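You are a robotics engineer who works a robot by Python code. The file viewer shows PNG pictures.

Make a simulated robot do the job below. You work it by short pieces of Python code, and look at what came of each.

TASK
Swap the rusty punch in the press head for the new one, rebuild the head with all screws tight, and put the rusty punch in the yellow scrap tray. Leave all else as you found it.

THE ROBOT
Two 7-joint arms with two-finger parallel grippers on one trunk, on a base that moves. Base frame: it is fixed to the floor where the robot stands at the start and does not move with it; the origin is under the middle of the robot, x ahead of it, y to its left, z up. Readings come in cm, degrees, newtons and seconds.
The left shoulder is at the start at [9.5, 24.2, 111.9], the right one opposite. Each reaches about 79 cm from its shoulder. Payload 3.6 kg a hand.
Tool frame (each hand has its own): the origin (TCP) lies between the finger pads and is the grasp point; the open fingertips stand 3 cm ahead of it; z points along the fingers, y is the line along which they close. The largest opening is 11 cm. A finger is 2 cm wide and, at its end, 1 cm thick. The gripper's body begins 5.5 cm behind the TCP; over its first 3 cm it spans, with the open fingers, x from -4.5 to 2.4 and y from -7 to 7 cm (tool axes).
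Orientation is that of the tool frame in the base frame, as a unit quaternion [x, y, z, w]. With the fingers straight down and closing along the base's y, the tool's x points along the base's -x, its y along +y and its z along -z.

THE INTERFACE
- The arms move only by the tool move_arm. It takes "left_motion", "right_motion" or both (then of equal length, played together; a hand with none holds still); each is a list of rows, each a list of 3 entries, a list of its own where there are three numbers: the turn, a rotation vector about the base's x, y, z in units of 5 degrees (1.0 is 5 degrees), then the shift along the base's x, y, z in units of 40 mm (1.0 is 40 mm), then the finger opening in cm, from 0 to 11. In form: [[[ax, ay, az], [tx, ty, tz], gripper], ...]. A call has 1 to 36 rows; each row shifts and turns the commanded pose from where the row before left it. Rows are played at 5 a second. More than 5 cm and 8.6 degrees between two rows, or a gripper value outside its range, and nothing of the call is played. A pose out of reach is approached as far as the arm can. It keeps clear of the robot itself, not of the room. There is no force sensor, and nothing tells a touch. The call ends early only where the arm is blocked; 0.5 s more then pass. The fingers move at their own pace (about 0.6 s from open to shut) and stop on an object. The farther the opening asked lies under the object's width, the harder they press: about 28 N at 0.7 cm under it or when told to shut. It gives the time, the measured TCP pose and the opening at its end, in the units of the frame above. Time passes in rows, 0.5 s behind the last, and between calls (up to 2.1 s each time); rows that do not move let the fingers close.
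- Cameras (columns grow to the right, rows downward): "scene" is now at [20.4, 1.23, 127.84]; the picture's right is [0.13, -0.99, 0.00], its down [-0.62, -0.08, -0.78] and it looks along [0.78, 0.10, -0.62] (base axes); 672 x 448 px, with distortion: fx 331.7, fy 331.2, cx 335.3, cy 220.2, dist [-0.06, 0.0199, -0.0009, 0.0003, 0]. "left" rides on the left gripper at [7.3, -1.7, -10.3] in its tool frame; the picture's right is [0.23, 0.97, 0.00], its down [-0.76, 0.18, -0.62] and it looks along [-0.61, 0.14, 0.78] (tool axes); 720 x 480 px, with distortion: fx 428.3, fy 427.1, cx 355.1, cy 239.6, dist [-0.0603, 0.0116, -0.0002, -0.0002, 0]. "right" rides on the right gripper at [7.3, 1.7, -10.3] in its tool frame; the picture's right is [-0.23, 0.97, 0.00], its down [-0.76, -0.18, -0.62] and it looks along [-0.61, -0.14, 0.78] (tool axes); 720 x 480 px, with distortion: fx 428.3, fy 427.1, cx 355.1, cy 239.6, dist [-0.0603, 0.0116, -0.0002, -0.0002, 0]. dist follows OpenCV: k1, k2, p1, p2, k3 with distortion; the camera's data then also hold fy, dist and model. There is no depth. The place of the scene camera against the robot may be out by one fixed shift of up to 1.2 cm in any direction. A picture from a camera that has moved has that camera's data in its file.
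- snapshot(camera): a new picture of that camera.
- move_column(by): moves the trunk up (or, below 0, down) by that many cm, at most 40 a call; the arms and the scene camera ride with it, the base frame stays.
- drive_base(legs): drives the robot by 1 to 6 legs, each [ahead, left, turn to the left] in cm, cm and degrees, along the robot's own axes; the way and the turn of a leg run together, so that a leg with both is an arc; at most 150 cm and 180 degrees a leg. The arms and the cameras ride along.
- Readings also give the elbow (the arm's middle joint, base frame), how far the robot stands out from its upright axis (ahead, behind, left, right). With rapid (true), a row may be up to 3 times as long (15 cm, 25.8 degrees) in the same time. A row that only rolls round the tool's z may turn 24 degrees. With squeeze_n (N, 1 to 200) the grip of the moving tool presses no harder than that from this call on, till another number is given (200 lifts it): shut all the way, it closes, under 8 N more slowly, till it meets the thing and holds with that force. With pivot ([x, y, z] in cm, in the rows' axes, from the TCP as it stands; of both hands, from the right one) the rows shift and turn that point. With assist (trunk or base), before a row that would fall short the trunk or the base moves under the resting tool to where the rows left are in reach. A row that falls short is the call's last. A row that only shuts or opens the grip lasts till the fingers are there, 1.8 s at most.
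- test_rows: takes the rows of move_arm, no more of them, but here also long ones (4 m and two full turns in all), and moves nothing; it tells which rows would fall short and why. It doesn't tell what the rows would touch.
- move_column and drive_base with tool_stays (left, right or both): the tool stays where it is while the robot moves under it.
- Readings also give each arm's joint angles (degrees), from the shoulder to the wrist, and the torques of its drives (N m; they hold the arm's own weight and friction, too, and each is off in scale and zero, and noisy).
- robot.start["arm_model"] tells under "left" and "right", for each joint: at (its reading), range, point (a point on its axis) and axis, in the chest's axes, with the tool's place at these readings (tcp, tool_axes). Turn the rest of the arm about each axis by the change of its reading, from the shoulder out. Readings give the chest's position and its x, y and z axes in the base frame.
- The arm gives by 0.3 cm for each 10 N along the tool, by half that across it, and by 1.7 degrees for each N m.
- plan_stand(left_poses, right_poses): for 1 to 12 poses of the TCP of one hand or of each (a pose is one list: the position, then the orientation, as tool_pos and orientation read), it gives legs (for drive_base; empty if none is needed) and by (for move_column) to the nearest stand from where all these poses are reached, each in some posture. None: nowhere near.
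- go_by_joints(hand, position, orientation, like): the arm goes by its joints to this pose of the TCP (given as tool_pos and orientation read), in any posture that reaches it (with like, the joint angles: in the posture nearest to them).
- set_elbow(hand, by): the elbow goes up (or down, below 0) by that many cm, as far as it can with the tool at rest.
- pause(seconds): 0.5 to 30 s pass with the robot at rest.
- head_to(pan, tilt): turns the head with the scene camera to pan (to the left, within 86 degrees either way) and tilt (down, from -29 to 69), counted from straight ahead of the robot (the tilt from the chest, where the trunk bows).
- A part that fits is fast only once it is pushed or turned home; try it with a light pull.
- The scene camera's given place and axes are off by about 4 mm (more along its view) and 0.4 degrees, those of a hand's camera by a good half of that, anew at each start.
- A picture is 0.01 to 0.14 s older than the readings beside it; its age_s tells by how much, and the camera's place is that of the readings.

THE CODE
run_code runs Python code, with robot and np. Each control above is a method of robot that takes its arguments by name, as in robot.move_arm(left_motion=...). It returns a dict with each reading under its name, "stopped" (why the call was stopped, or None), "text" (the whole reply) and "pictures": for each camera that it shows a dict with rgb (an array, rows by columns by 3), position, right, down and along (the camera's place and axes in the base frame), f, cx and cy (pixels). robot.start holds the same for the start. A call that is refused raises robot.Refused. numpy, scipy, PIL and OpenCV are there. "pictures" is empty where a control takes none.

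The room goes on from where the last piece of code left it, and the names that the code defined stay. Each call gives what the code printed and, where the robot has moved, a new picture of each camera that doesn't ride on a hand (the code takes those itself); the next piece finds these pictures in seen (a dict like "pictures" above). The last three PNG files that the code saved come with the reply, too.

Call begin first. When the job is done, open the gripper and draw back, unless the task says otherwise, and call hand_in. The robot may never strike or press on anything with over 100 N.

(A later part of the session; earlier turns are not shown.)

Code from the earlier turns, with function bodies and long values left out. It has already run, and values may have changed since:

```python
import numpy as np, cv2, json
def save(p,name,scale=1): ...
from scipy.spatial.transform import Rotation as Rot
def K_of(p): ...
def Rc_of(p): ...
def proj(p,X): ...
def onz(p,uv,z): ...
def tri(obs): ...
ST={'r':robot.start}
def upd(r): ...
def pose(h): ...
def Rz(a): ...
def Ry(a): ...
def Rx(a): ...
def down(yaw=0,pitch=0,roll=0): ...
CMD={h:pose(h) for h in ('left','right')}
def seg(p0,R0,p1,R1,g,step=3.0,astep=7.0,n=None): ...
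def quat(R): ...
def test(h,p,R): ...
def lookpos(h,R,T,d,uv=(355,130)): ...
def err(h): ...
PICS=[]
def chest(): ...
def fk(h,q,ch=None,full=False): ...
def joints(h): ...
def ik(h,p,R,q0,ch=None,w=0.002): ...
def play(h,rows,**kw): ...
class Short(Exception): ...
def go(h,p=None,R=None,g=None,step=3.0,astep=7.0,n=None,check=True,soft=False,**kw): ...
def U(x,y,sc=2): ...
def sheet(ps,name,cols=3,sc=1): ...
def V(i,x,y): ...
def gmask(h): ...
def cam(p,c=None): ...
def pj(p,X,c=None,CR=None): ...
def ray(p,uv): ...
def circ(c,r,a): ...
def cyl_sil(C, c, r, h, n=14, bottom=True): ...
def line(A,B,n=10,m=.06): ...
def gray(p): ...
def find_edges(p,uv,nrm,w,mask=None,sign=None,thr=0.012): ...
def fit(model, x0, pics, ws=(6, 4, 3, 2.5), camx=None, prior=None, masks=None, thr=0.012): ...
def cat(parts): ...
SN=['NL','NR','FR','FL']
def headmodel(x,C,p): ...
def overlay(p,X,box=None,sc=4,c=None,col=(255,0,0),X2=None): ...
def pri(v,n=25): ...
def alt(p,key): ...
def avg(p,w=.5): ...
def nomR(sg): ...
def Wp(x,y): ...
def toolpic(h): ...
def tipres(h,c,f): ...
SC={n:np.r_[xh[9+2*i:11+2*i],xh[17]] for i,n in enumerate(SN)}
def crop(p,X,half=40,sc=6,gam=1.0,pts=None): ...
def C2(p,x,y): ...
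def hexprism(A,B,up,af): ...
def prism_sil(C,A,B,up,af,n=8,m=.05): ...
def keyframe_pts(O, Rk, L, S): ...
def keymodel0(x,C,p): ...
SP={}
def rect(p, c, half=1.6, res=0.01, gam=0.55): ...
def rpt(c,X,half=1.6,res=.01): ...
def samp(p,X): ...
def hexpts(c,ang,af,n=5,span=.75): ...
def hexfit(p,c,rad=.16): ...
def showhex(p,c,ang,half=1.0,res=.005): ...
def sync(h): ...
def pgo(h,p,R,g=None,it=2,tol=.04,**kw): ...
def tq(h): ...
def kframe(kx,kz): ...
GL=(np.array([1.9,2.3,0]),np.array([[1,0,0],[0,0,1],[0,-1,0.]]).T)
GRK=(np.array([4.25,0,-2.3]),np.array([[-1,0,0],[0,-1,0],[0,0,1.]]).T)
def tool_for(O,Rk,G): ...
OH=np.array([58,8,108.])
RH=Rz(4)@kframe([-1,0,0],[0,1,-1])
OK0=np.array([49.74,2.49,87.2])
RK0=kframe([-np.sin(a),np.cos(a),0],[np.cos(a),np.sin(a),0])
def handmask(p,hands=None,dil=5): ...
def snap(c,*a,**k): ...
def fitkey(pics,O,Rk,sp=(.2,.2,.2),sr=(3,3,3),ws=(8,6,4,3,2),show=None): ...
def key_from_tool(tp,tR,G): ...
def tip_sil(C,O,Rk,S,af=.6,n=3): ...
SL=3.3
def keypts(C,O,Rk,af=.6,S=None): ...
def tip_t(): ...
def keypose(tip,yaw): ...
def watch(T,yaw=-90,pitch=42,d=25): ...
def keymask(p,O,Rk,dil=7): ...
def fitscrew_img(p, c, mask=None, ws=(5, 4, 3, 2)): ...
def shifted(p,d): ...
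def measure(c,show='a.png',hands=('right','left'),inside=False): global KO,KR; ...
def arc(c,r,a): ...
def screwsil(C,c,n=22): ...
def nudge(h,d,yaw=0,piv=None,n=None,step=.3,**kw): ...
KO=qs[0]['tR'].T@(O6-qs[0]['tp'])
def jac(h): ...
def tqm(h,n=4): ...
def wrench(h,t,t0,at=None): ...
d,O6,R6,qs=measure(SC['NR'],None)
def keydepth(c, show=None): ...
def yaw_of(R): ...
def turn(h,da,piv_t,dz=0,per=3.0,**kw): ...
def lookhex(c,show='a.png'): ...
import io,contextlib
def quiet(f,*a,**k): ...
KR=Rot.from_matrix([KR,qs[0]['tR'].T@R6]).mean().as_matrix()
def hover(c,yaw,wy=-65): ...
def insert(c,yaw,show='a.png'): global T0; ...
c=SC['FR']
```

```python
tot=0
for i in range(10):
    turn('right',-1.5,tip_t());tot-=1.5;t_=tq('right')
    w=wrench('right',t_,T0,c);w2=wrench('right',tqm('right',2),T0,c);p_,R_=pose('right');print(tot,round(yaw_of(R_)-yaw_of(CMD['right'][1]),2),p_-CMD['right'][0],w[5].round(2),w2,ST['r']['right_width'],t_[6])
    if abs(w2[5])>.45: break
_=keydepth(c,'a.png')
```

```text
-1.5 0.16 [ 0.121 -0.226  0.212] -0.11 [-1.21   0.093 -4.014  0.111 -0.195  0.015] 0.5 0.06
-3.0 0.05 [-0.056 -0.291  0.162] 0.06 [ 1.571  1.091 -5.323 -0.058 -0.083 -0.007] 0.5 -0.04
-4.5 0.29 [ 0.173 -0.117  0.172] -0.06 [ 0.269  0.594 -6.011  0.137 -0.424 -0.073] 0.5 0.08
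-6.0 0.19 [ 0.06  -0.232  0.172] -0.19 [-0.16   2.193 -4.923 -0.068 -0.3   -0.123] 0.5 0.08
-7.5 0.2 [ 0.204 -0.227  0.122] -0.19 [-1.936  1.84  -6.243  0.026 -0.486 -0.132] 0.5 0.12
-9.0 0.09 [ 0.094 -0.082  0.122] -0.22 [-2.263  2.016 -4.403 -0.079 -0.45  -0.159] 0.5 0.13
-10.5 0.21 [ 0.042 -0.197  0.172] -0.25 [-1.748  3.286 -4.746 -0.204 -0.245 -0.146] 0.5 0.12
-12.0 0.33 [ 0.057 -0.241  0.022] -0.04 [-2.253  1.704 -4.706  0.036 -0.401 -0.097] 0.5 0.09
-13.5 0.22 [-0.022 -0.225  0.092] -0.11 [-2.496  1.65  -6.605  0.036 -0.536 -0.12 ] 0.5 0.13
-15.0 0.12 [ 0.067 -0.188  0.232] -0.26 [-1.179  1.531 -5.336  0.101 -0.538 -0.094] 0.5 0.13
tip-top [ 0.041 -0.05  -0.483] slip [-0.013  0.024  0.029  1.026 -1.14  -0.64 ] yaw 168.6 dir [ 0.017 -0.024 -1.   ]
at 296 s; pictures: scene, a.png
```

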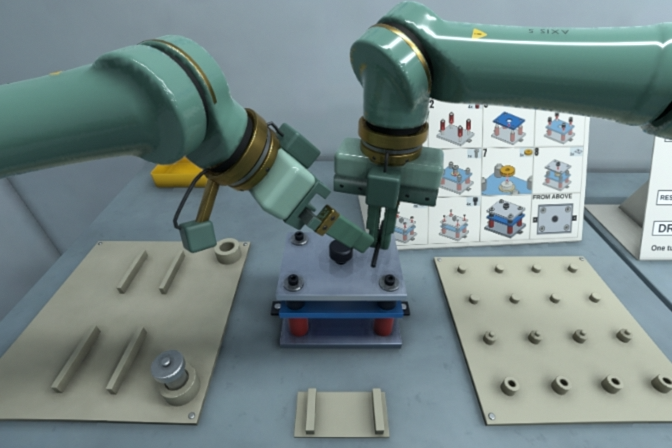

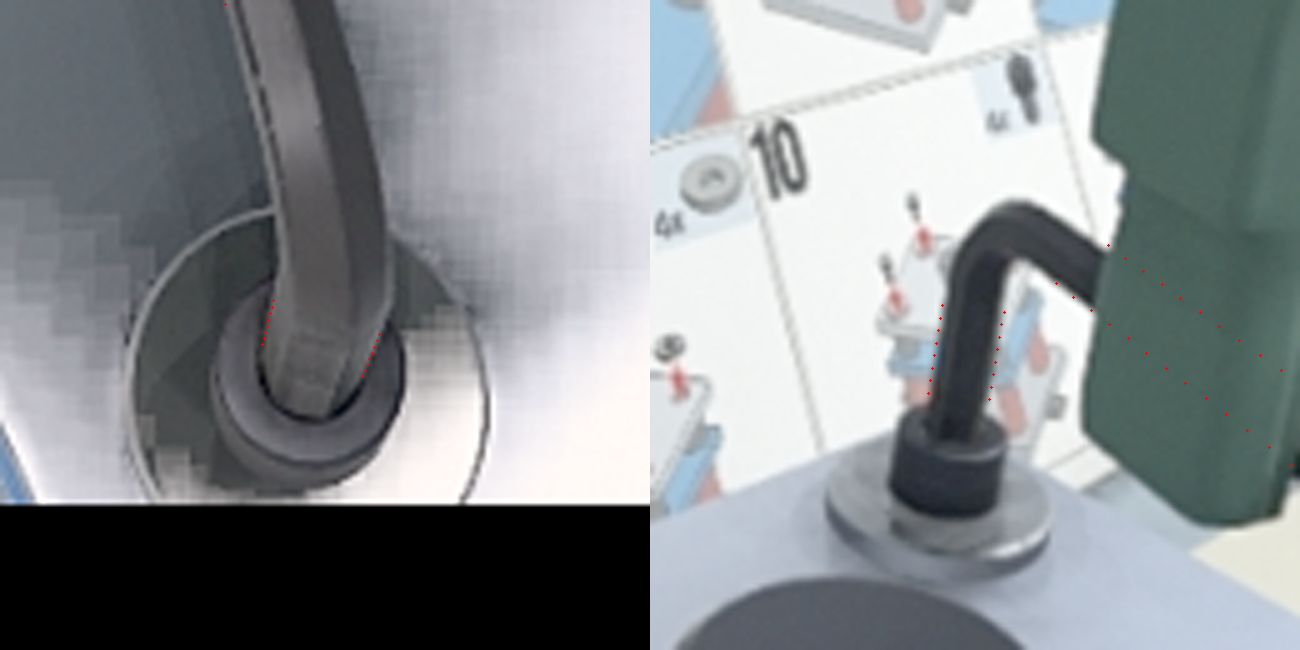

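```python
turn('right',2,tip_t())
nudge('right',[0,0,1.3],step=.25)
a,im=lookhex(c)
```

```text
hex -2.8287987119637137 0.6758962414831232 [ 0.016 -0.034  0.   ]
at 299 s; pictures: scene, a.png
```

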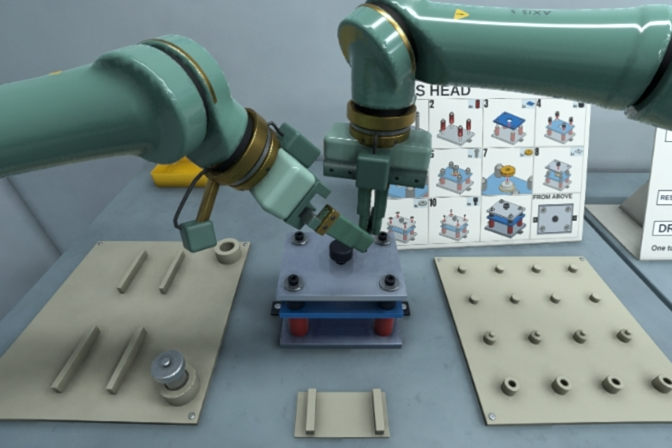

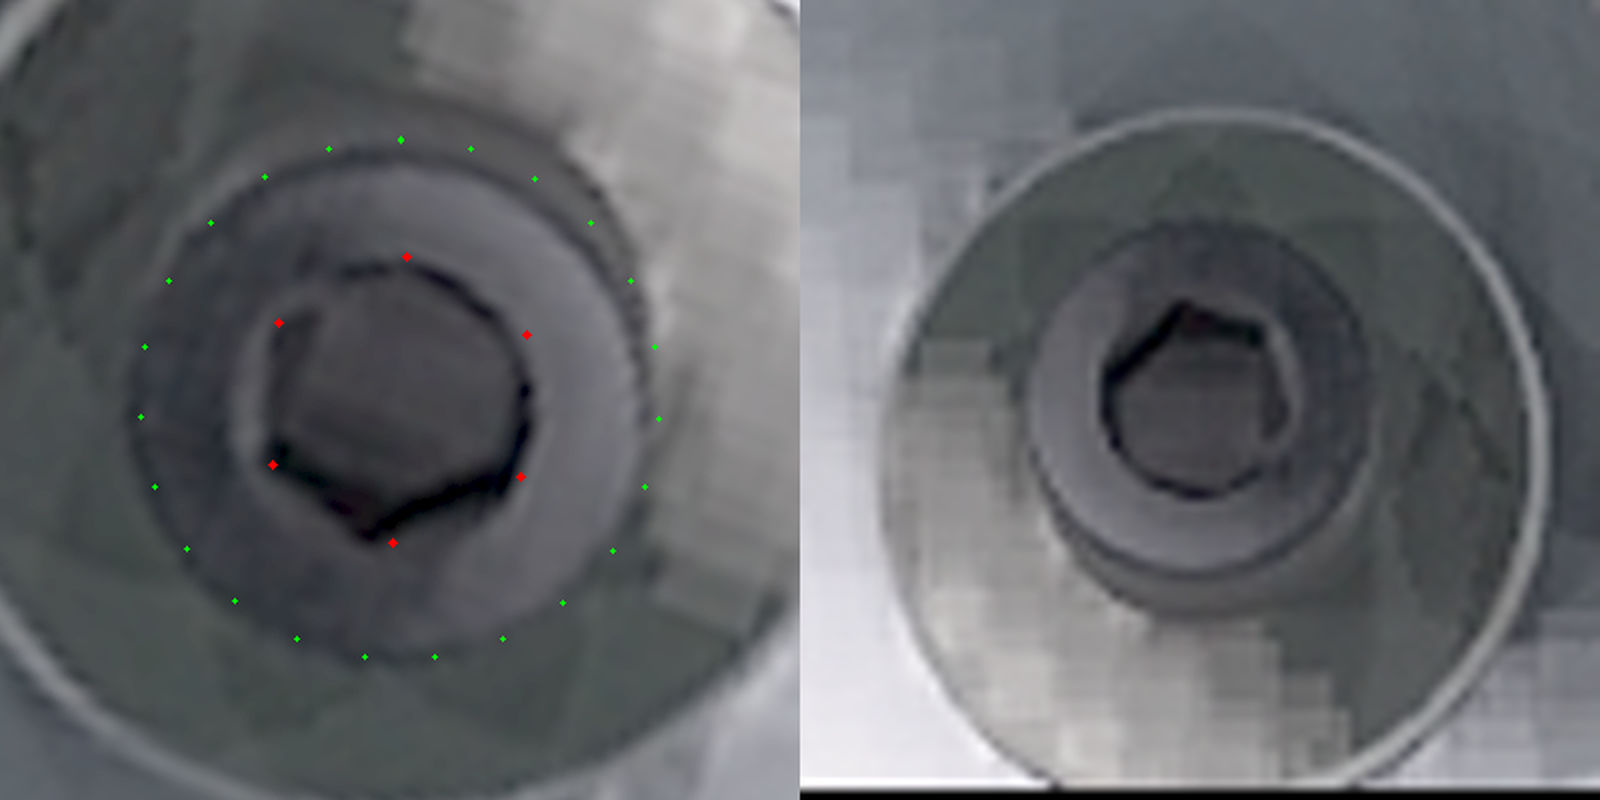

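```python
def hexfit2(p,c,rad=.06):
    from scipy.optimize import minimize
    C=cam(p)[0];v=c-C;vh=v[:2]/np.linalg.norm(v[:2]);tn=np.linalg.norm(v[:2])/abs(v[2]);dep=min(.28,.085/tn)
    s_=np.linspace(-.95,.95,9)*.18
    def sc(z):
        tot=0;ws=0;Xs=[];W=[]
        for k in range(6):
            a=np.radians(z[2]*100+30+60*k);nr=np.array([np.cos(a),np.sin(a),0]);t=np.array([-nr[1],nr[0],0]);w=max(nr[:2]@vh,0)**.7
            b=np.array([z[0],z[1],c[2]])+s_[:,None]*t
            Xs.append([b+nr*.31-[0,0,dep],b+nr*.39,b+nr*.24-[0,0,.5]]);W.append(w)
        I=samp(p,np.array(Xs).reshape(-1,3)).reshape(6,3,9);W=np.array(W)
        return -((np.tanh((I[:,1]-I[:,0])/.2)+.7*np.tanh((I[:,2]-I[:,0])/.2)).mean(1)@W)/W.sum()+((z[0]-c[0])**2+(z[1]-c[1])**2)*4
    cands=sorted(((sc([c[0]+a,c[1]+b,g/100]),[c[0]+a,c[1]+b,g/100]) for a in np.arange(-rad,rad+.01,.03) for b in np.arange(-rad,rad+.01,.03) for g in range(0,60,6)),key=lambda t:t[0])
    z=np.array(cands[0][1]);s=minimize(sc,z,method='Nelder-Mead',options=dict(initial_simplex=np.vstack([z,z+np.eye(3)*.03]),xatol=1e-3,fatol=1e-4))
    return np.array([s.x[0],s.x[1],c[2]]),(s.x[2]*100+30)%60-30,-s.fun
def hexof(q,c,key=False):
    q.setdefault('ws',{'left':11,'right':q['w']})
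    d,info=fitscrew_img(q,c,keymask(q,q['tp']+q['tR']@KO,q['tR']@KR) if key else None);q2=shifted(q,d);cc,a,s=hexfit2(q2,c);return a,s,cc-c,showhex(q2,cc,a)
for n in SN: print(n,hexof(SP[n][0],SC[n])[:3])
print(hexof(PICS[-1],SC['FR'],True)[:3])
for q in PICS:
    if q['cam']=='right' and 'tp' in q and q['w']<1:
        loc=q['tR'].T@(SC['NR']-q['tp'])
        if abs(loc[0]-3.5)<.3 and abs(loc[1]-1.6)<.3: print(q['id'],hexof(q,SC['NR'],True)[:3])
    if q['cam']=='right' and 'tp' in q and abs(q['w']-3)<.1 and np.linalg.norm(q['tp']-SC['NR'])<4: print('open',q['id'],hexof(q,SC['NR'])[:3])
```

```text
NL (np.float64(17.997001469530915), np.float64(0.5599989558244368), array([0.001, 0.042, 0.   ]))
NR (np.float64(18.43030723779546), np.float64(0.6047181489497849), array([0.022, 0.012, 0.   ]))
FR (np.float64(18.249547393407255), np.float64(0.6984301593627537), array([-0.008,  0.045,  0.   ]))
FL (np.float64(17.790816047738346), np.float64(0.6978660263163605), array([-0.019,  0.028,  0.   ]))
(np.float64(-13.78262922028965), np.float64(1.0435091285277245), array([-0.011, -0.034,  0.   ]))
open 39 (np.float64(3.8497374059596083), np.float64(0.9796284383152369), array([-0.004,  0.014,  0.   ]))
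open 40 (np.float64(1.5091674576662122), np.float64(0.9248520128830838), array([-0.001,  0.004,  0.   ]))
open 41 (np.float64(6.849816863561671), np.float64(1.0115602946843463), array([0.002, 0.017, 0.   ]))
open 42 (np.float64(-11.662541708851265), np.float64(0.9186733641950057), array([ 0.016, -0.003,  0.   ]))
open 43 (np.float64(-20.200600948784455), np.float64(0.9447849788507205), array([0.025, 0.01 , 0.   ]))
open 44 (np.float64(0.6036971815512437), np.float64(0.9635495804723219), array([0.006, 0.007, 0.   ]))
open 45 (np.float64(-25.83990203625291), np.float64(0.933285513116634), array([0.019, 0.004, 0.   ]))
96 (np.float64(-19.68512820863218), np.float64(1.018944629131267), array([ 0.019, -0.023,  0.   ]))
at 299 s; pictures: none, as the robot has not moved
```

```python
c=SC['FR'];p,R=keypose(c+[0,0,1.0],-188);go('right',p,R,check=False)
ok=insert(c,-188);print(ok)
def profile(c,steps,da,nr=3,stop=None):
    out=[]
    for i in range(steps):
        turn('right',da,tip_t(),dz=da/360*.125);t_=(tq('right')+tqm('right',nr)*nr)/(nr+1);w=wrench('right',t_,T0,c)
        ky=yaw_of(pose('right')[1]@KR@GRK[1]);out.append((ky,w[5],t_[6],w[2]));print('yaw %.1f  Mz %.3f  j7 %.3f  Fz %.1f Fxy %s'%(ky,w[5],t_[6],w[2],w[:2].round(1)))
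        if stop and abs(w[5])>stop: break
    return np.array(out)
if ok:
    pr_=profile(c,16,4)
    _=keydepth(c,'a.png')
```

```text
hover [ 0.238 -0.08   1.088] 172.5 [ 0.02  -0.018 -1.   ]
 near [-0.049 -0.032 -0.01 ]
 near [-0.084  0.068  0.038]
 near [-0.015 -0.029 -0.028]
 cmd depth -0.72 Fz -0.4 seen [ 0.003  0.027 -0.514]
True
yaw 175.7  Mz 0.037  j7 -0.003  Fz -0.9 Fxy [-1.1 -0.1]
yaw 179.6  Mz 0.084  j7 -0.080  Fz -1.8 Fxy [-1.1  0.5]
yaw -176.5  Mz 0.090  j7 -0.100  Fz -2.1 Fxy [-2.   0.6]
yaw -172.2  Mz 0.122  j7 -0.083  Fz -1.6 Fxy [ 0.7 -0.3]
yaw -168.4  Mz 0.084  j7 -0.045  Fz -1.2 Fxy [ 1.2 -0. ]
yaw -164.2  Mz 0.052  j7 -0.023  Fz -1.8 Fxy [0.9 0.3]
yaw -160.2  Mz 0.083  j7 -0.028  Fz -1.4 Fxy [ 0.2 -0.7]
yaw -156.4  Mz 0.080  j7 -0.065  Fz -1.9 Fxy [1.  0.8]
yaw -152.4  Mz 0.039  j7 -0.025  Fz -1.8 Fxy [0.5 0.7]
yaw -148.4  Mz 0.061  j7 -0.045  Fz -1.8 Fxy [1. 1.]
yaw -144.2  Mz 0.034  j7 0.020  Fz 0.7 Fxy [3.  1.7]
yaw -140.4  Mz 0.062  j7 -0.022  Fz -1.6 Fxy [1.  0.5]
yaw -136.3  Mz 0.038  j7 -0.028  Fz -1.8 Fxy [2.3 2.9]
yaw -132.4  Mz 0.052  j7 -0.035  Fz -1.8 Fxy [1.6 2.3]
yaw -128.3  Mz 0.070  j7 -0.033  Fz -1.2 Fxy [1.8 2.1]
yaw -124.3  Mz 0.064  j7 -0.033  Fz -1.5 Fxy [1.7 2.5]
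tip-top [ 0.033 -0.003 -0.492] slip [-0.018  0.004 -0.082  1.265 -0.635 -0.588] yaw -123.7 dir [ 0.026 -0.004 -1.   ]
at 351 s; pictures: scene, a.png
```

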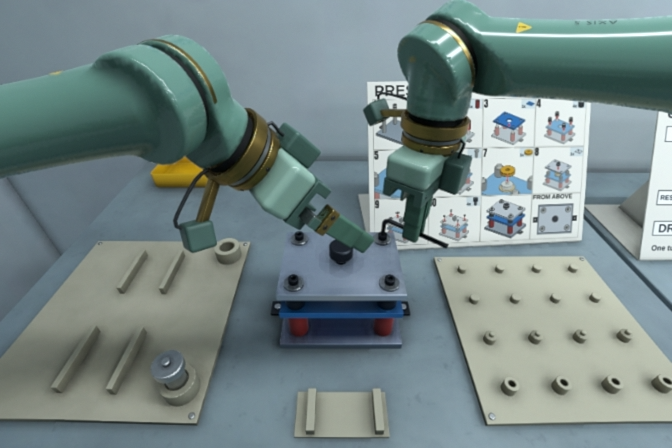

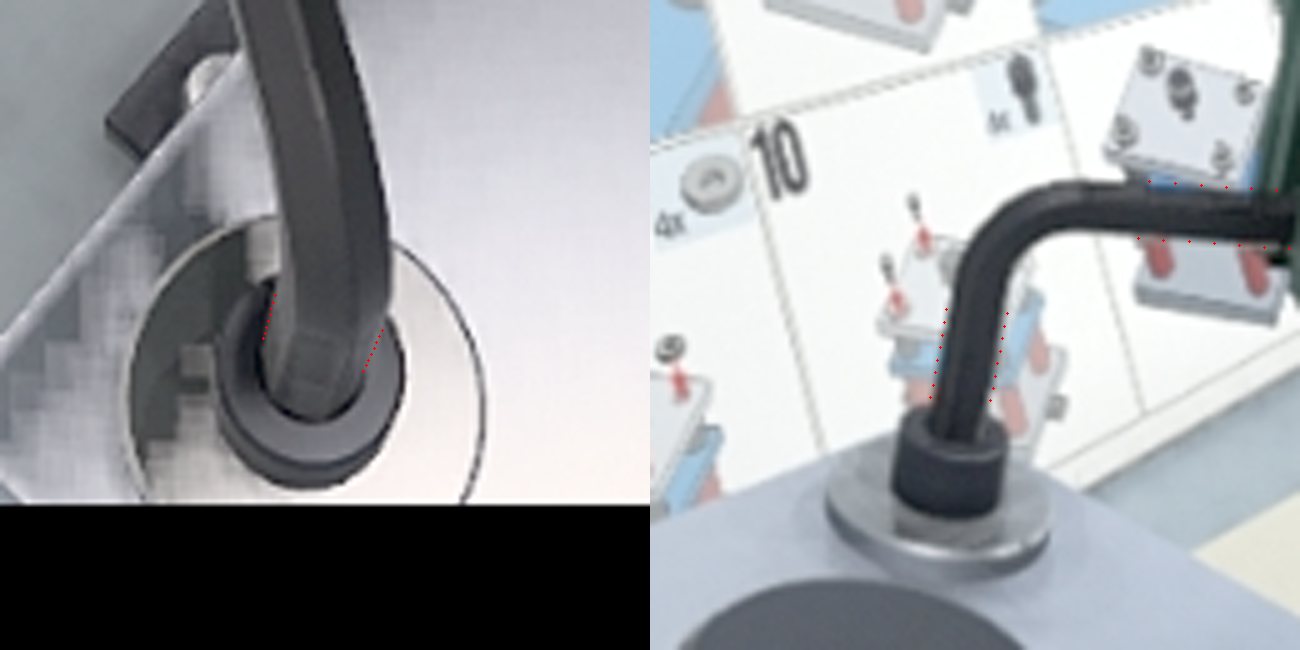

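```python
turn('right',48,tip_t(),dz=.02,per=4)
print(wrench('right',tqm('right',2),T0,c));quiet(keydepth,c)
LOOSE={'NR':38,'FR':97}
turn('right',-1.5,tip_t());nudge('right',[0,0,1.3],step=.25)
KR=Rot.from_rotvec([-.3,.3,0],degrees=True).as_matrix()@KR if False else KR
c=SC['FL'];hover(c,-176.6,-55);ok=insert(c,-176.6);print(ok)
if ok:
    pr_=profile(c,3,5,2);turn('right',85,tip_t(),dz=.03,per=4);print(wrench('right',tqm('right',2),T0,c));keydepth(c,'b.png');LOOSE['FL']=97
```

```text
[ 2.445  2.834 -0.289 -0.551  0.714  0.143]
 hover [0.197 0.049 0.963] -175.6 [ 0.021 -0.016 -1.   ]
 near [-0.092 -0.066  0.207]
 near [-0.037 -0.035  0.223]
 near [-0.033 -0.04   0.226]
 near [ 0.023 -0.023  0.179]
 cmd depth -0.72 Fz -3.0 seen [-0.033  0.032 -0.465]
True
yaw -172.2  Mz 0.031  j7 -0.060  Fz -3.0 Fxy [2.4 1.5]
yaw -167.3  Mz 0.024  j7 -0.097  Fz -2.9 Fxy [2.1 2.8]
yaw -162.3  Mz 0.082  j7 -0.097  Fz -3.4 Fxy [0.6 1. ]
[ 1.962  4.402 -2.289 -0.502  0.609  0.136]
tip-top [ 0.018 -0.005 -0.574] slip [-0.02   0.018 -0.018  1.218 -0.187 -0.499] yaw -76.4 dir [ 0.018  0.014 -1.   ]
at 395 s; pictures: scene, a.png, b.png
```

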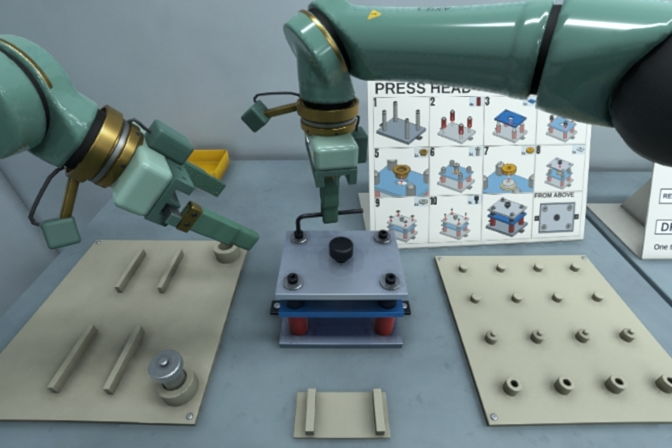

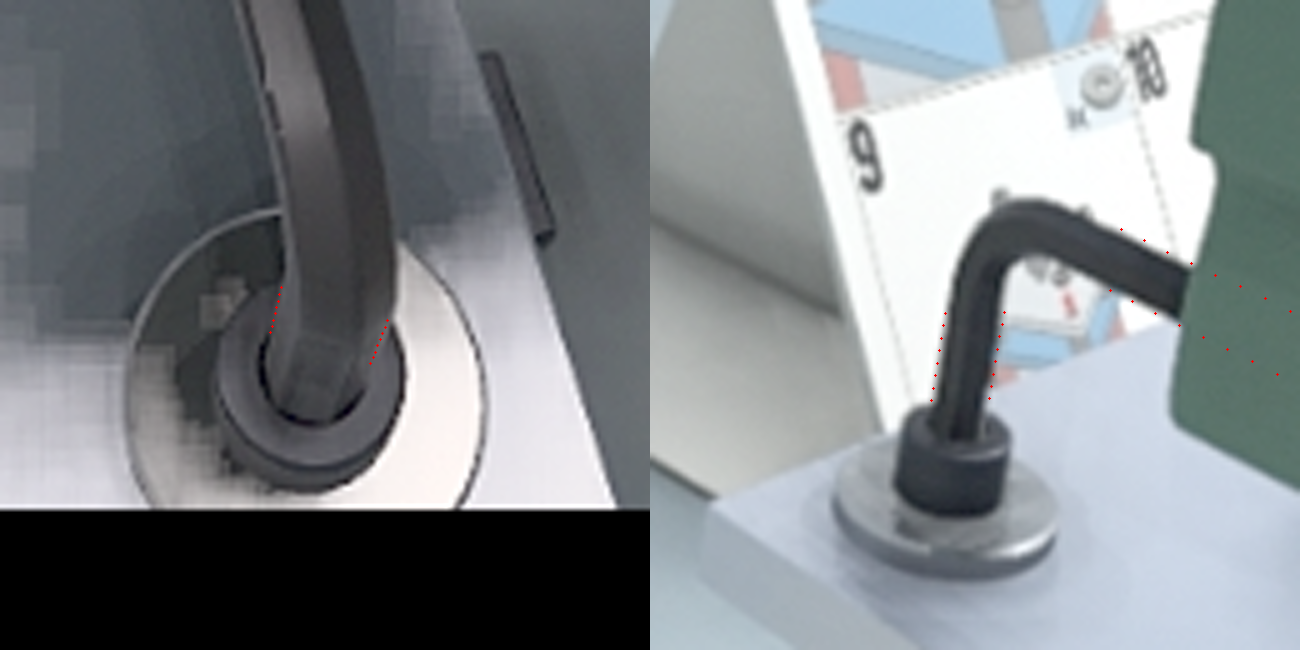

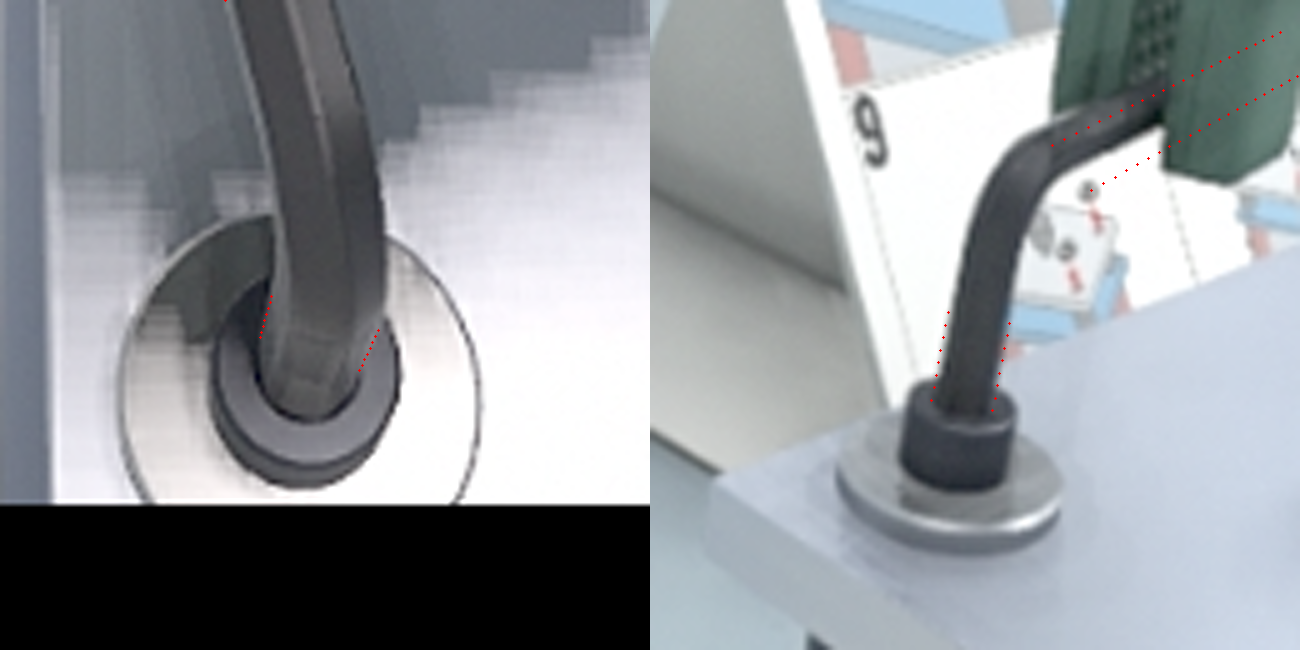

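```python
turn('right',-1.5,tip_t());nudge('right',[0,0,1.3],step=.25)
tt=tip_t();KR=KR@Rot.from_rotvec([1.0,-.3,-.5],degrees=True).as_matrix();KO=tt-KR[:,2]*SL
c=SC['NL'];hover(c,-176.6,-65);ok=insert(c,-176.6,None);print(ok)
if ok:
    pr_=profile(c,3,5,2);turn('right',85,tip_t(),dz=.03,per=4);print(wrench('right',tqm('right',2),T0,c));keydepth(c,'a.png');LOOSE['NL']=97
    turn('right',-1.5,tip_t());nudge('right',[0,0,1.3],step=.25)
    c=SC['NR'];hover(c,-138.7,-65);ok=insert(c,-138.7,'b.png');print(ok)
    if ok:
        pr_=profile(c,3,5,2);turn('right',47,tip_t(),dz=.02,per=4);keydepth(c,'b.png');LOOSE['NR']=97
        turn('right',-1.5,tip_t());nudge('right',[0,0,1.3],step=.25)
```

```text
hover [ 0.048 -0.009  1.011] -176.3 [ 0.016 -0.004 -1.   ]
 near [-0.049  0.022  0.166]
 near [-0.046  0.02   0.171]
 near [ 0.008 -0.053  0.19 ]
 near [ 0.03  -0.009  0.191]
 cmd depth -0.72 Fz -3.8 seen [-0.006  0.02  -0.495]
True
yaw -171.7  Mz 0.099  j7 -0.070  Fz -4.1 Fxy [ 1.  -0.3]
yaw -166.8  Mz 0.078  j7 -0.027  Fz -3.8 Fxy [-1.  -1.2]
yaw -161.7  Mz 0.031  j7 -0.023  Fz -3.1 Fxy [0.4 0.3]
[ 1.083  4.305 -2.818 -0.455  0.335  0.086]
tip-top [ 0.009  0.016 -0.516] slip [-0.025 -0.041 -0.085  0.114 -0.614  0.012] yaw -76.6 dir [ 0.002  0.018 -1.   ]
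 hover [ 0.1   -0.045  0.996] -138.0 [ 0.017  0.006 -1.   ]
 near [-0.027 -0.083  0.227]
 near [0.016 0.024 0.284]
 cmd depth -0.72 Fz -5.4 seen [ 0.018 -0.006 -0.488]
True
yaw -134.3  Mz 0.043  j7 -0.043  Fz -3.7 Fxy [-1.3 -0.8]
yaw -129.3  Mz 0.040  j7 -0.030  Fz -4.3 Fxy [-1.4 -1.6]
yaw -123.9  Mz 0.031  j7 -0.043  Fz -4.2 Fxy [-0.9  0. ]
tip-top [ 0.014  0.012 -0.622] slip [-0.027 -0.053 -0.021  0.657 -1.313  0.792] yaw -77.9 dir [ 0.01   0.027 -1.   ]
at 472 s; pictures: scene, a.png, b.png
```

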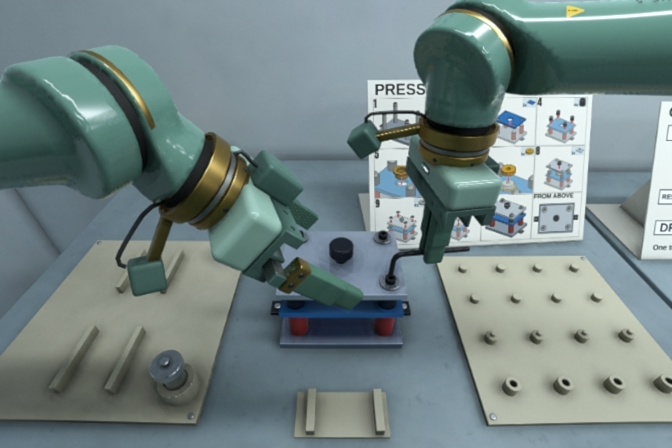

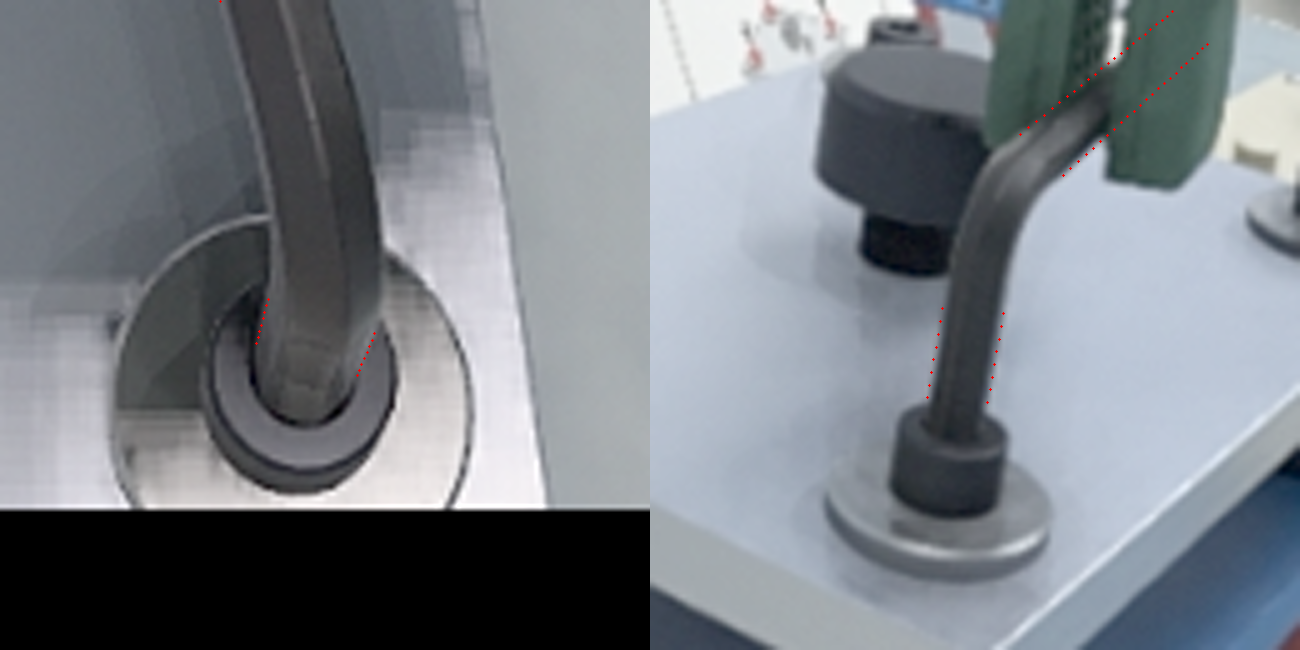

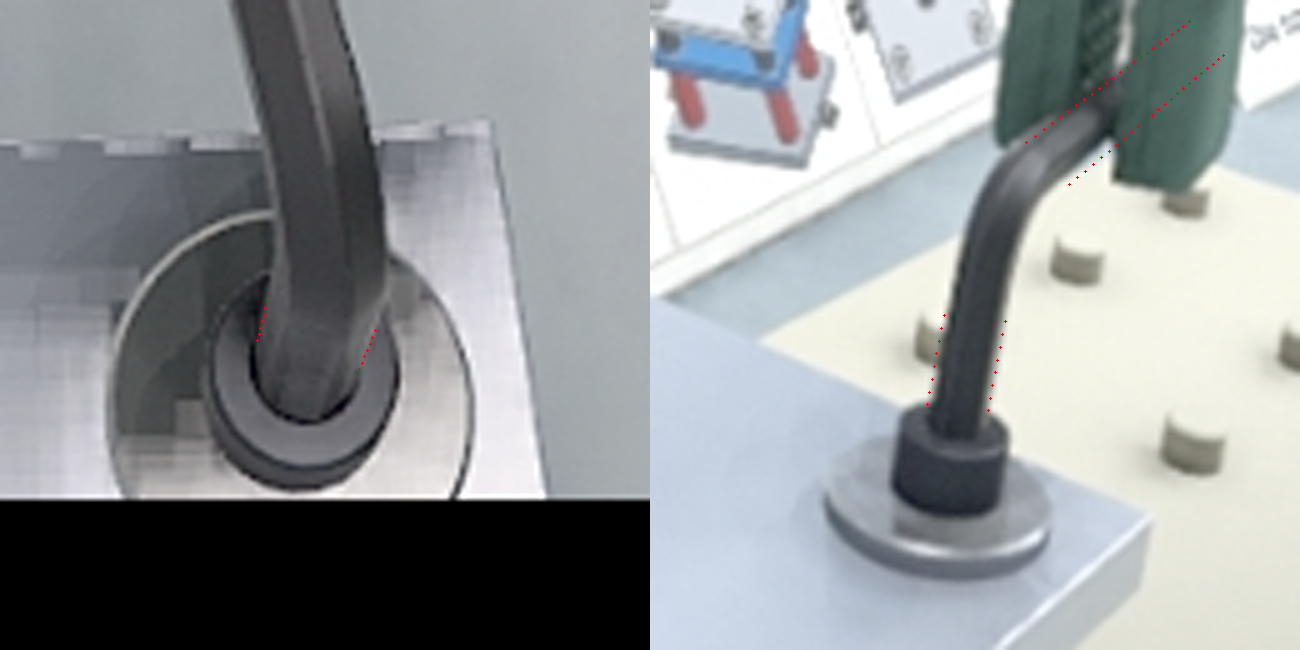

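```python
go('right',CMD['right'][0]+[0,0,5]);go('right',[56,-20,112],down(-120),astep=8)
c=SC['NL'];R=down(-90)
go('left',[58,18,108],down(-80,15));go('left',[c[0],c[1],104],R,g=2.8)
def over_screw(h,c,R,dz=3.6):
    q=pgo(h,np.array([c[0],c[1],c[2]+dz]),R,it=1)
    return q
def screw_xy(q,c):
    # lateral place of a screw head at known height
    x,info=fit(lambda x,C,p:screwsil(C,c+[x[0],x[1],0]),[0,0],[q],ws=(7,5,3,2),prior=lambda x:pri(x/.3*.4),masks=[handmask(q)])
    return c+[x[0],x[1],0],info
q=over_screw('left',c,R);cs,info=screw_xy(q,c+[0,0,.03]);print(cs-c,q['tp']-c)
CMD['left']=(q['tp'],q['tR']);go('left',[cs[0],cs[1],99.33],R,step=.6);q1=snap('left')
go('left',g=0,n=1,squeeze_n=200);print(ST['r']['left_width'],tq('left'))
for i in range(3): turn('left',10,[0,0,0],per=10);print(tq('left'),ST['r']['left_width'])
go('left',g=2.8,n=3);turn('left',-30,[0,0,0],per=15);q2=snap('left')
sheet([crop(p,c,35,9,.6) for p in (q1,q2)],'a.png',2)
```

```text
[ 0.078 -0.011  0.03 ] [-0.032  0.02   3.6  ]
1.16 [13.27  1.11  8.47 -0.42 -0.25 -0.04 -0.04]
[14.27  0.86  9.25 -0.64 -0.25  0.01  0.07] 1.15
[14.08  1.05  9.14 -0.69 -0.36 -0.07 -0.01] 1.15
[12.78  0.46  8.1  -0.6  -0.15 -0.01  0.01] 1.15
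at 487 s; pictures: scene, a.png
```

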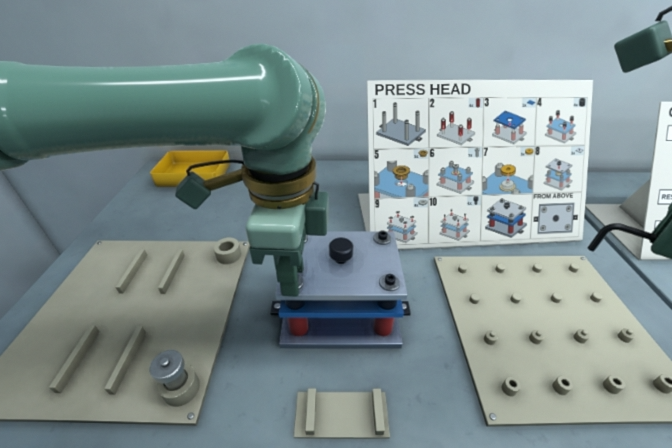

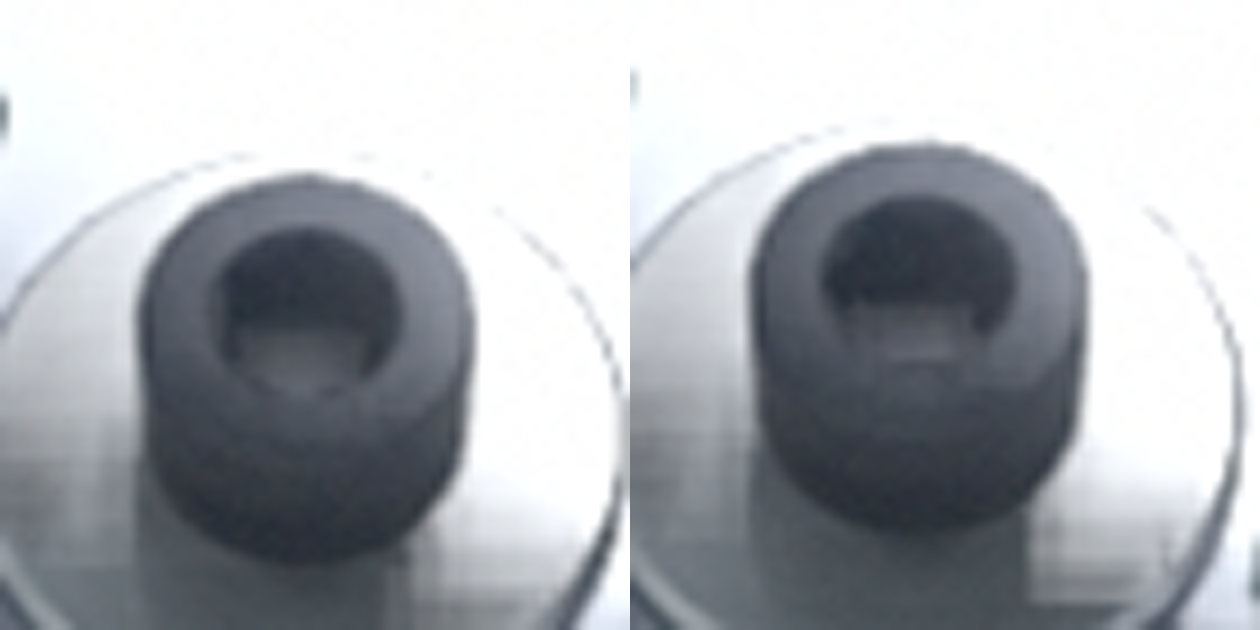

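```python
LOOSE['NL']+=30
go('left',CMD['left'][0]+[0,0,7],step=2)
GL=(np.array([2.0,2.35,0]),GL[1])
pl,Rl=tool_for(OH,RH,GL)
go('left',[57,20,114],down(0),astep=8.4);go('left',pl-8*Rl[:,2],Rl,g=11)
Rr=RH@KR.T;pr=OH-Rr@KO
go('right',[54,-12,114],down(-176),astep=8.4);go('right',pr-5*Rr[:,2],Rr);qr=pgo('right',pr,Rr)
go('left',pl-3*Rl[:,2],Rl,g=3.0);ql=sync('left');qr=snap('right')
O1,R1=fitkey([qr,ql],qr['tp']+qr['tR']@KO,qr['tR']@KR)
print(ql['tR'].T@(O1-ql['tp']),ql['tR'].T@R1,ql['tR'].T@(qr['tp']-ql['tp']))
sheet([crop(p,OH+RH@[2.5,0,0],130,3,.6,keypts(cam(p)[0],O1,R1)[0]) for p in (qr,ql)],'a.png',2)
r=upd(robot.head_to(pan=0,tilt=33))
```

```text
key fit [ 0.018 -0.018 -0.239  0.911 -1.767 -0.957] med 0.03 [29, 22]
[-2.026 -0.311  5.233] [[ 0.999  0.024 -0.029]
 [ 0.029  0.013  0.999]
 [ 0.025 -1.     0.012]] [ 2.328 -2.401  5.387]
at 503 s; pictures: scene, a.png
```

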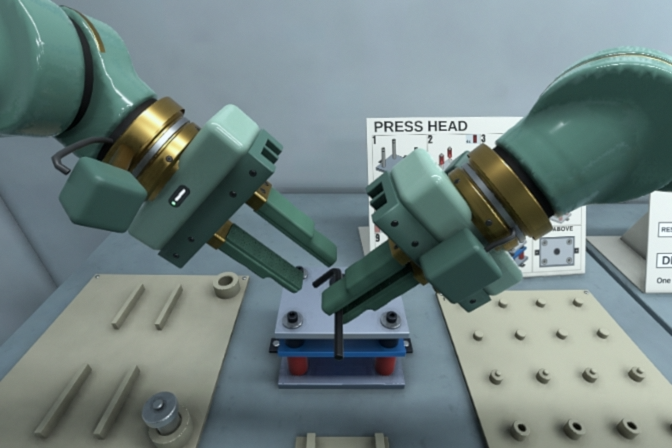

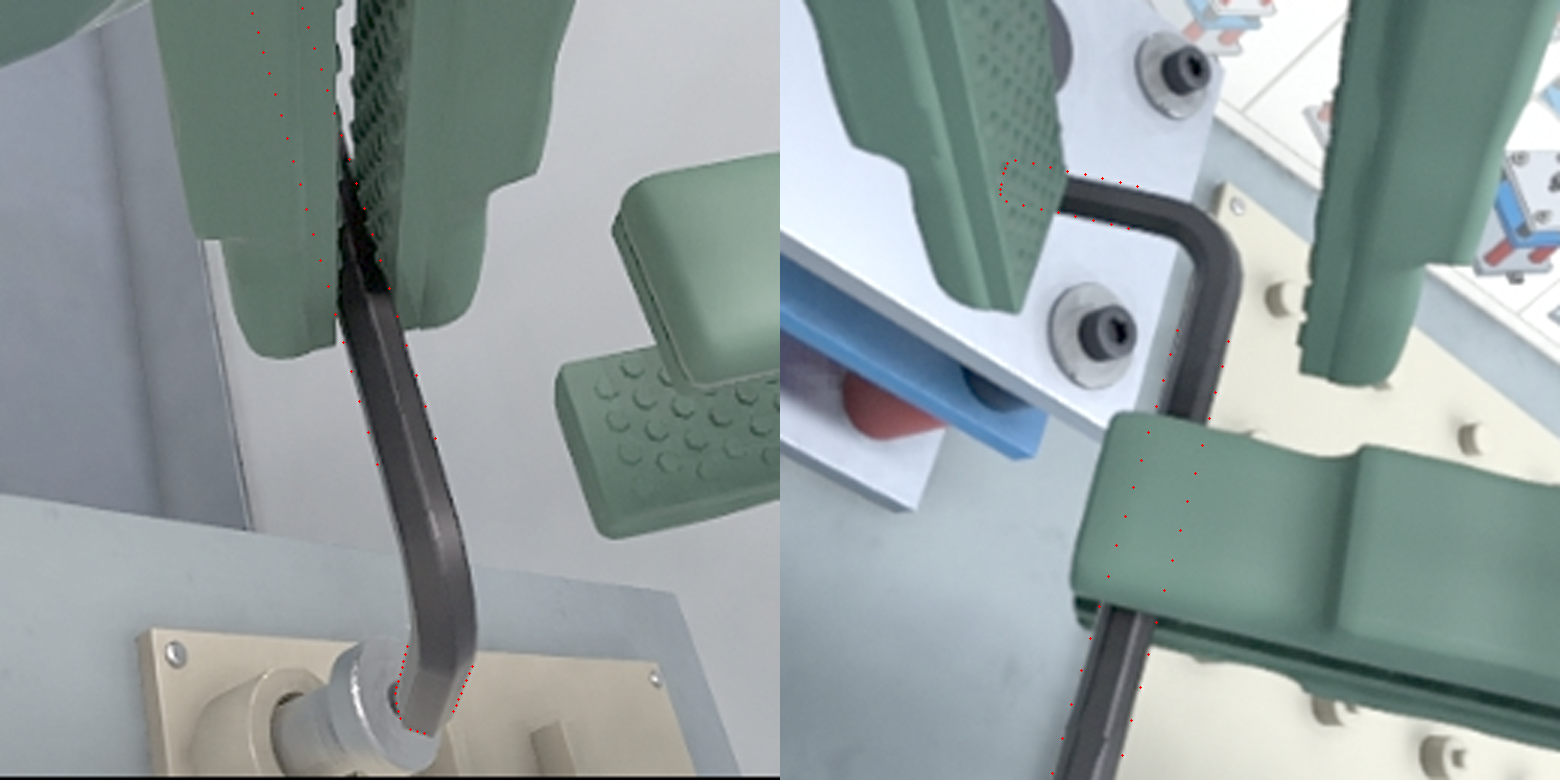

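```python
Rm=Rot.from_rotvec(.75*Rot.from_matrix(R1@RH.T).as_rotvec()).as_matrix()@RH
Om=O1+R1[:,0]*2-Rm[:,0]*2
pl2,Rl2=tool_for(Om,Rm,GL)
go('left',pl2-2*Rl2[:,2],Rl2,g=1.8,step=1,check=False);go('left',pl2,Rl2,step=.7,check=False)
ql=snap('left');qr=snap('right');A=[crop(p,OH+RH@[2.5,0,0],110,3,.6) for p in (qr,ql)]
go('left',g=0,n=1,squeeze_n=15);print(ST['r']['left_width'],ST['r']['right_width'])
ql=snap('left');qr=snap('right');A+=[crop(p,OH+RH@[2.5,0,0],110,3,.6) for p in (qr,ql)]
sheet(A,'a.png',2)
```

```text
0.64 0.5
at 508 s; pictures: scene, a.png
```

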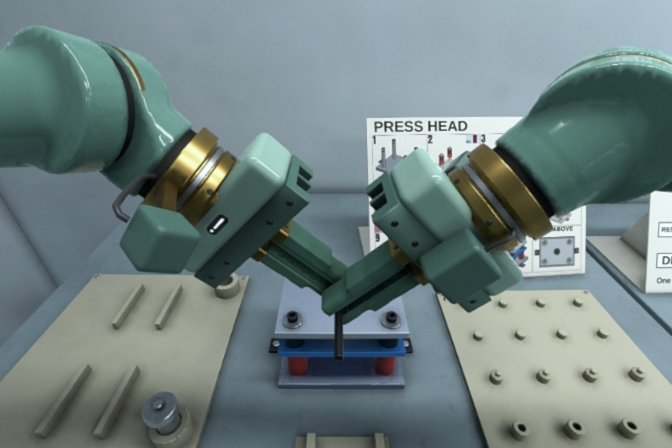

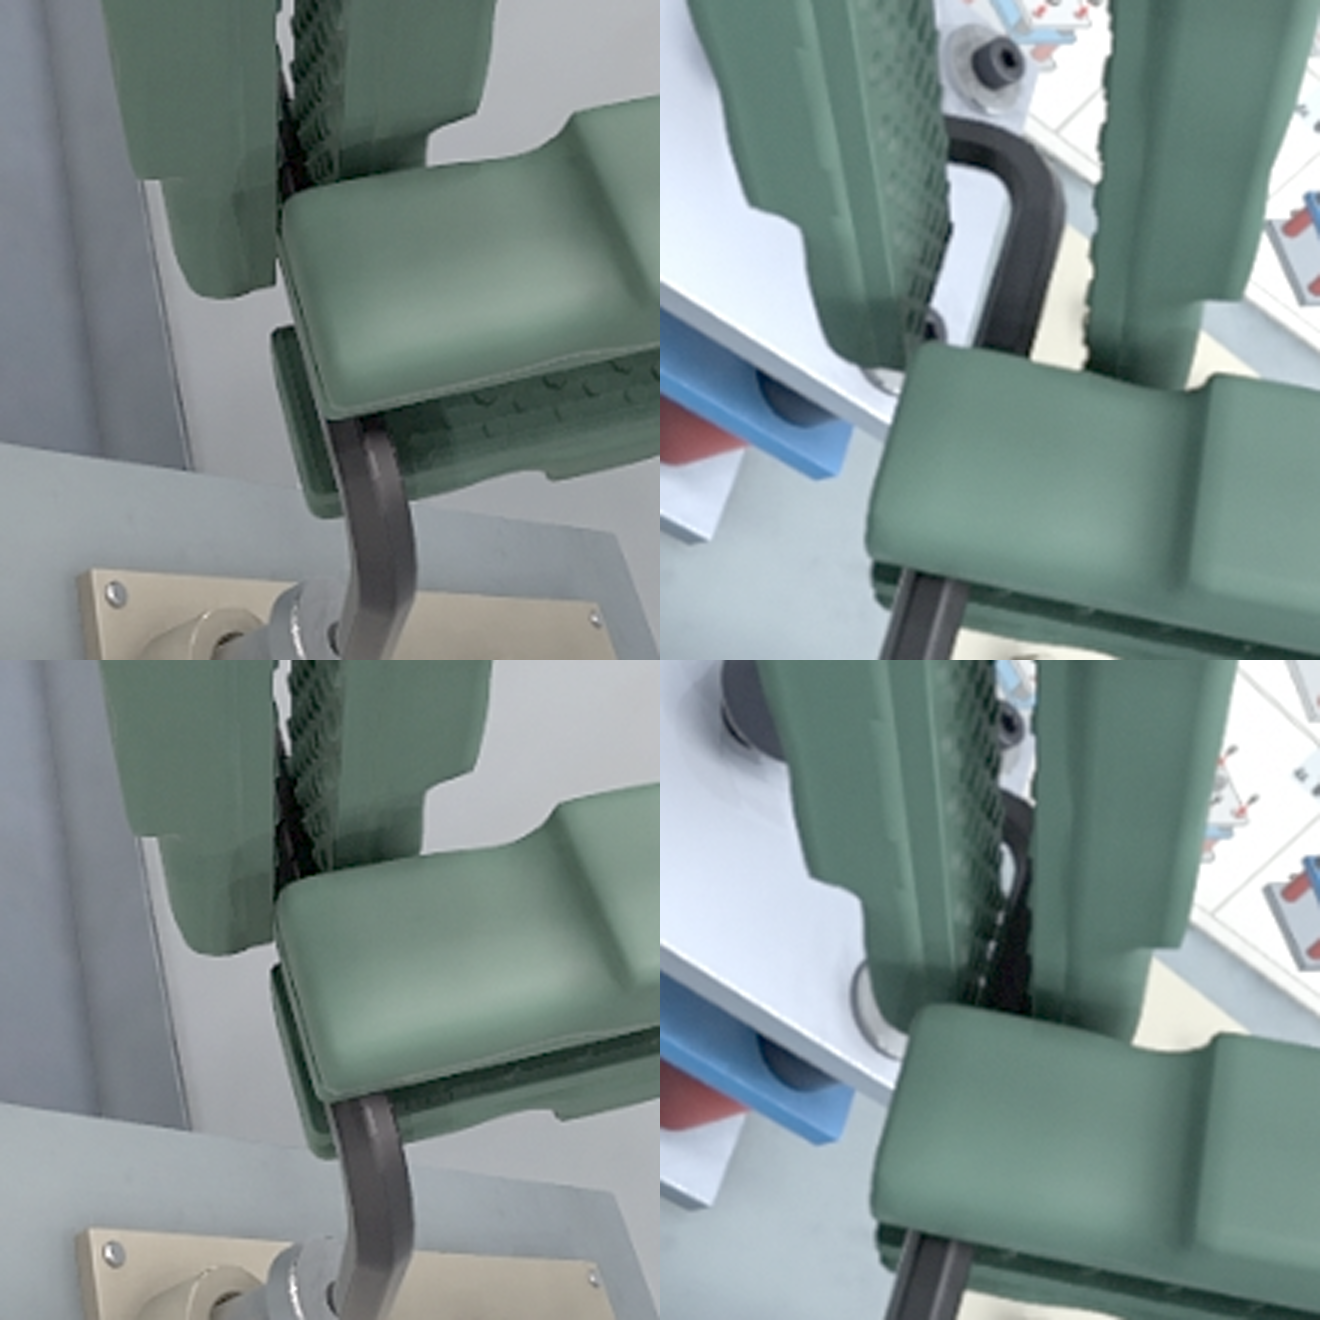

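```python
go('right',g=2.0,n=3);go('right',CMD['right'][0]-4*CMD['right'][1][:,2],step=1,check=False)
go('right',CMD['right'][0]-1*CMD['right'][1][:,2]+RH@[-1.5,1.5,0],g=6,check=False)
qr=sync('right');ql=sync('left');O3,R3=key_from_tool(ql['tp'],ql['tR'],GL)
O4,R4=fitkey([qr,ql],O3,R3)
A=[crop(p,OH+RH@[3,0,0],130,3,.6,keypts(cam(p)[0],O4,R4)[0]) for p in (qr,ql)]
LKO=ql['tR'].T@(O4-ql['tp']);LKR=ql['tR'].T@R4;print(LKO,LKR)
go('right',CMD['right'][0]-8*CMD['right'][1][:,2]);go('right',[52,-24,112],down(-176),astep=8.4)
go('left',[54,9,110],down(0),astep=8)
Rp=RK0@LKR.T;pp=OK0-Rp@LKO;print(pp)
go('left',pp+[0,2,16],Rp,astep=8);go('left',pp+[0,0,4],Rp);ql=pgo('left',pp+[0,0,1.0],Rp)
A+=[crop(ql,OK0+RK0[:,0]*3,130,3,.6,keypts(cam(ql)[0],OK0,RK0)[0])];sheet(A,'a.png',3,.8)
r=upd(robot.head_to(pan=0,tilt=45))
```

```text
key fit [ 0.056 -0.216 -0.025  0.096 -0.311  0.375] med 0.02 [49, 23]
[-1.944 -0.025  2.566] [[ 1.    -0.007 -0.005]
 [ 0.005  0.002  1.   ]
 [-0.007 -1.     0.002]]
[49.636  4.448 89.753]
at 525 s; pictures: scene, a.png
```

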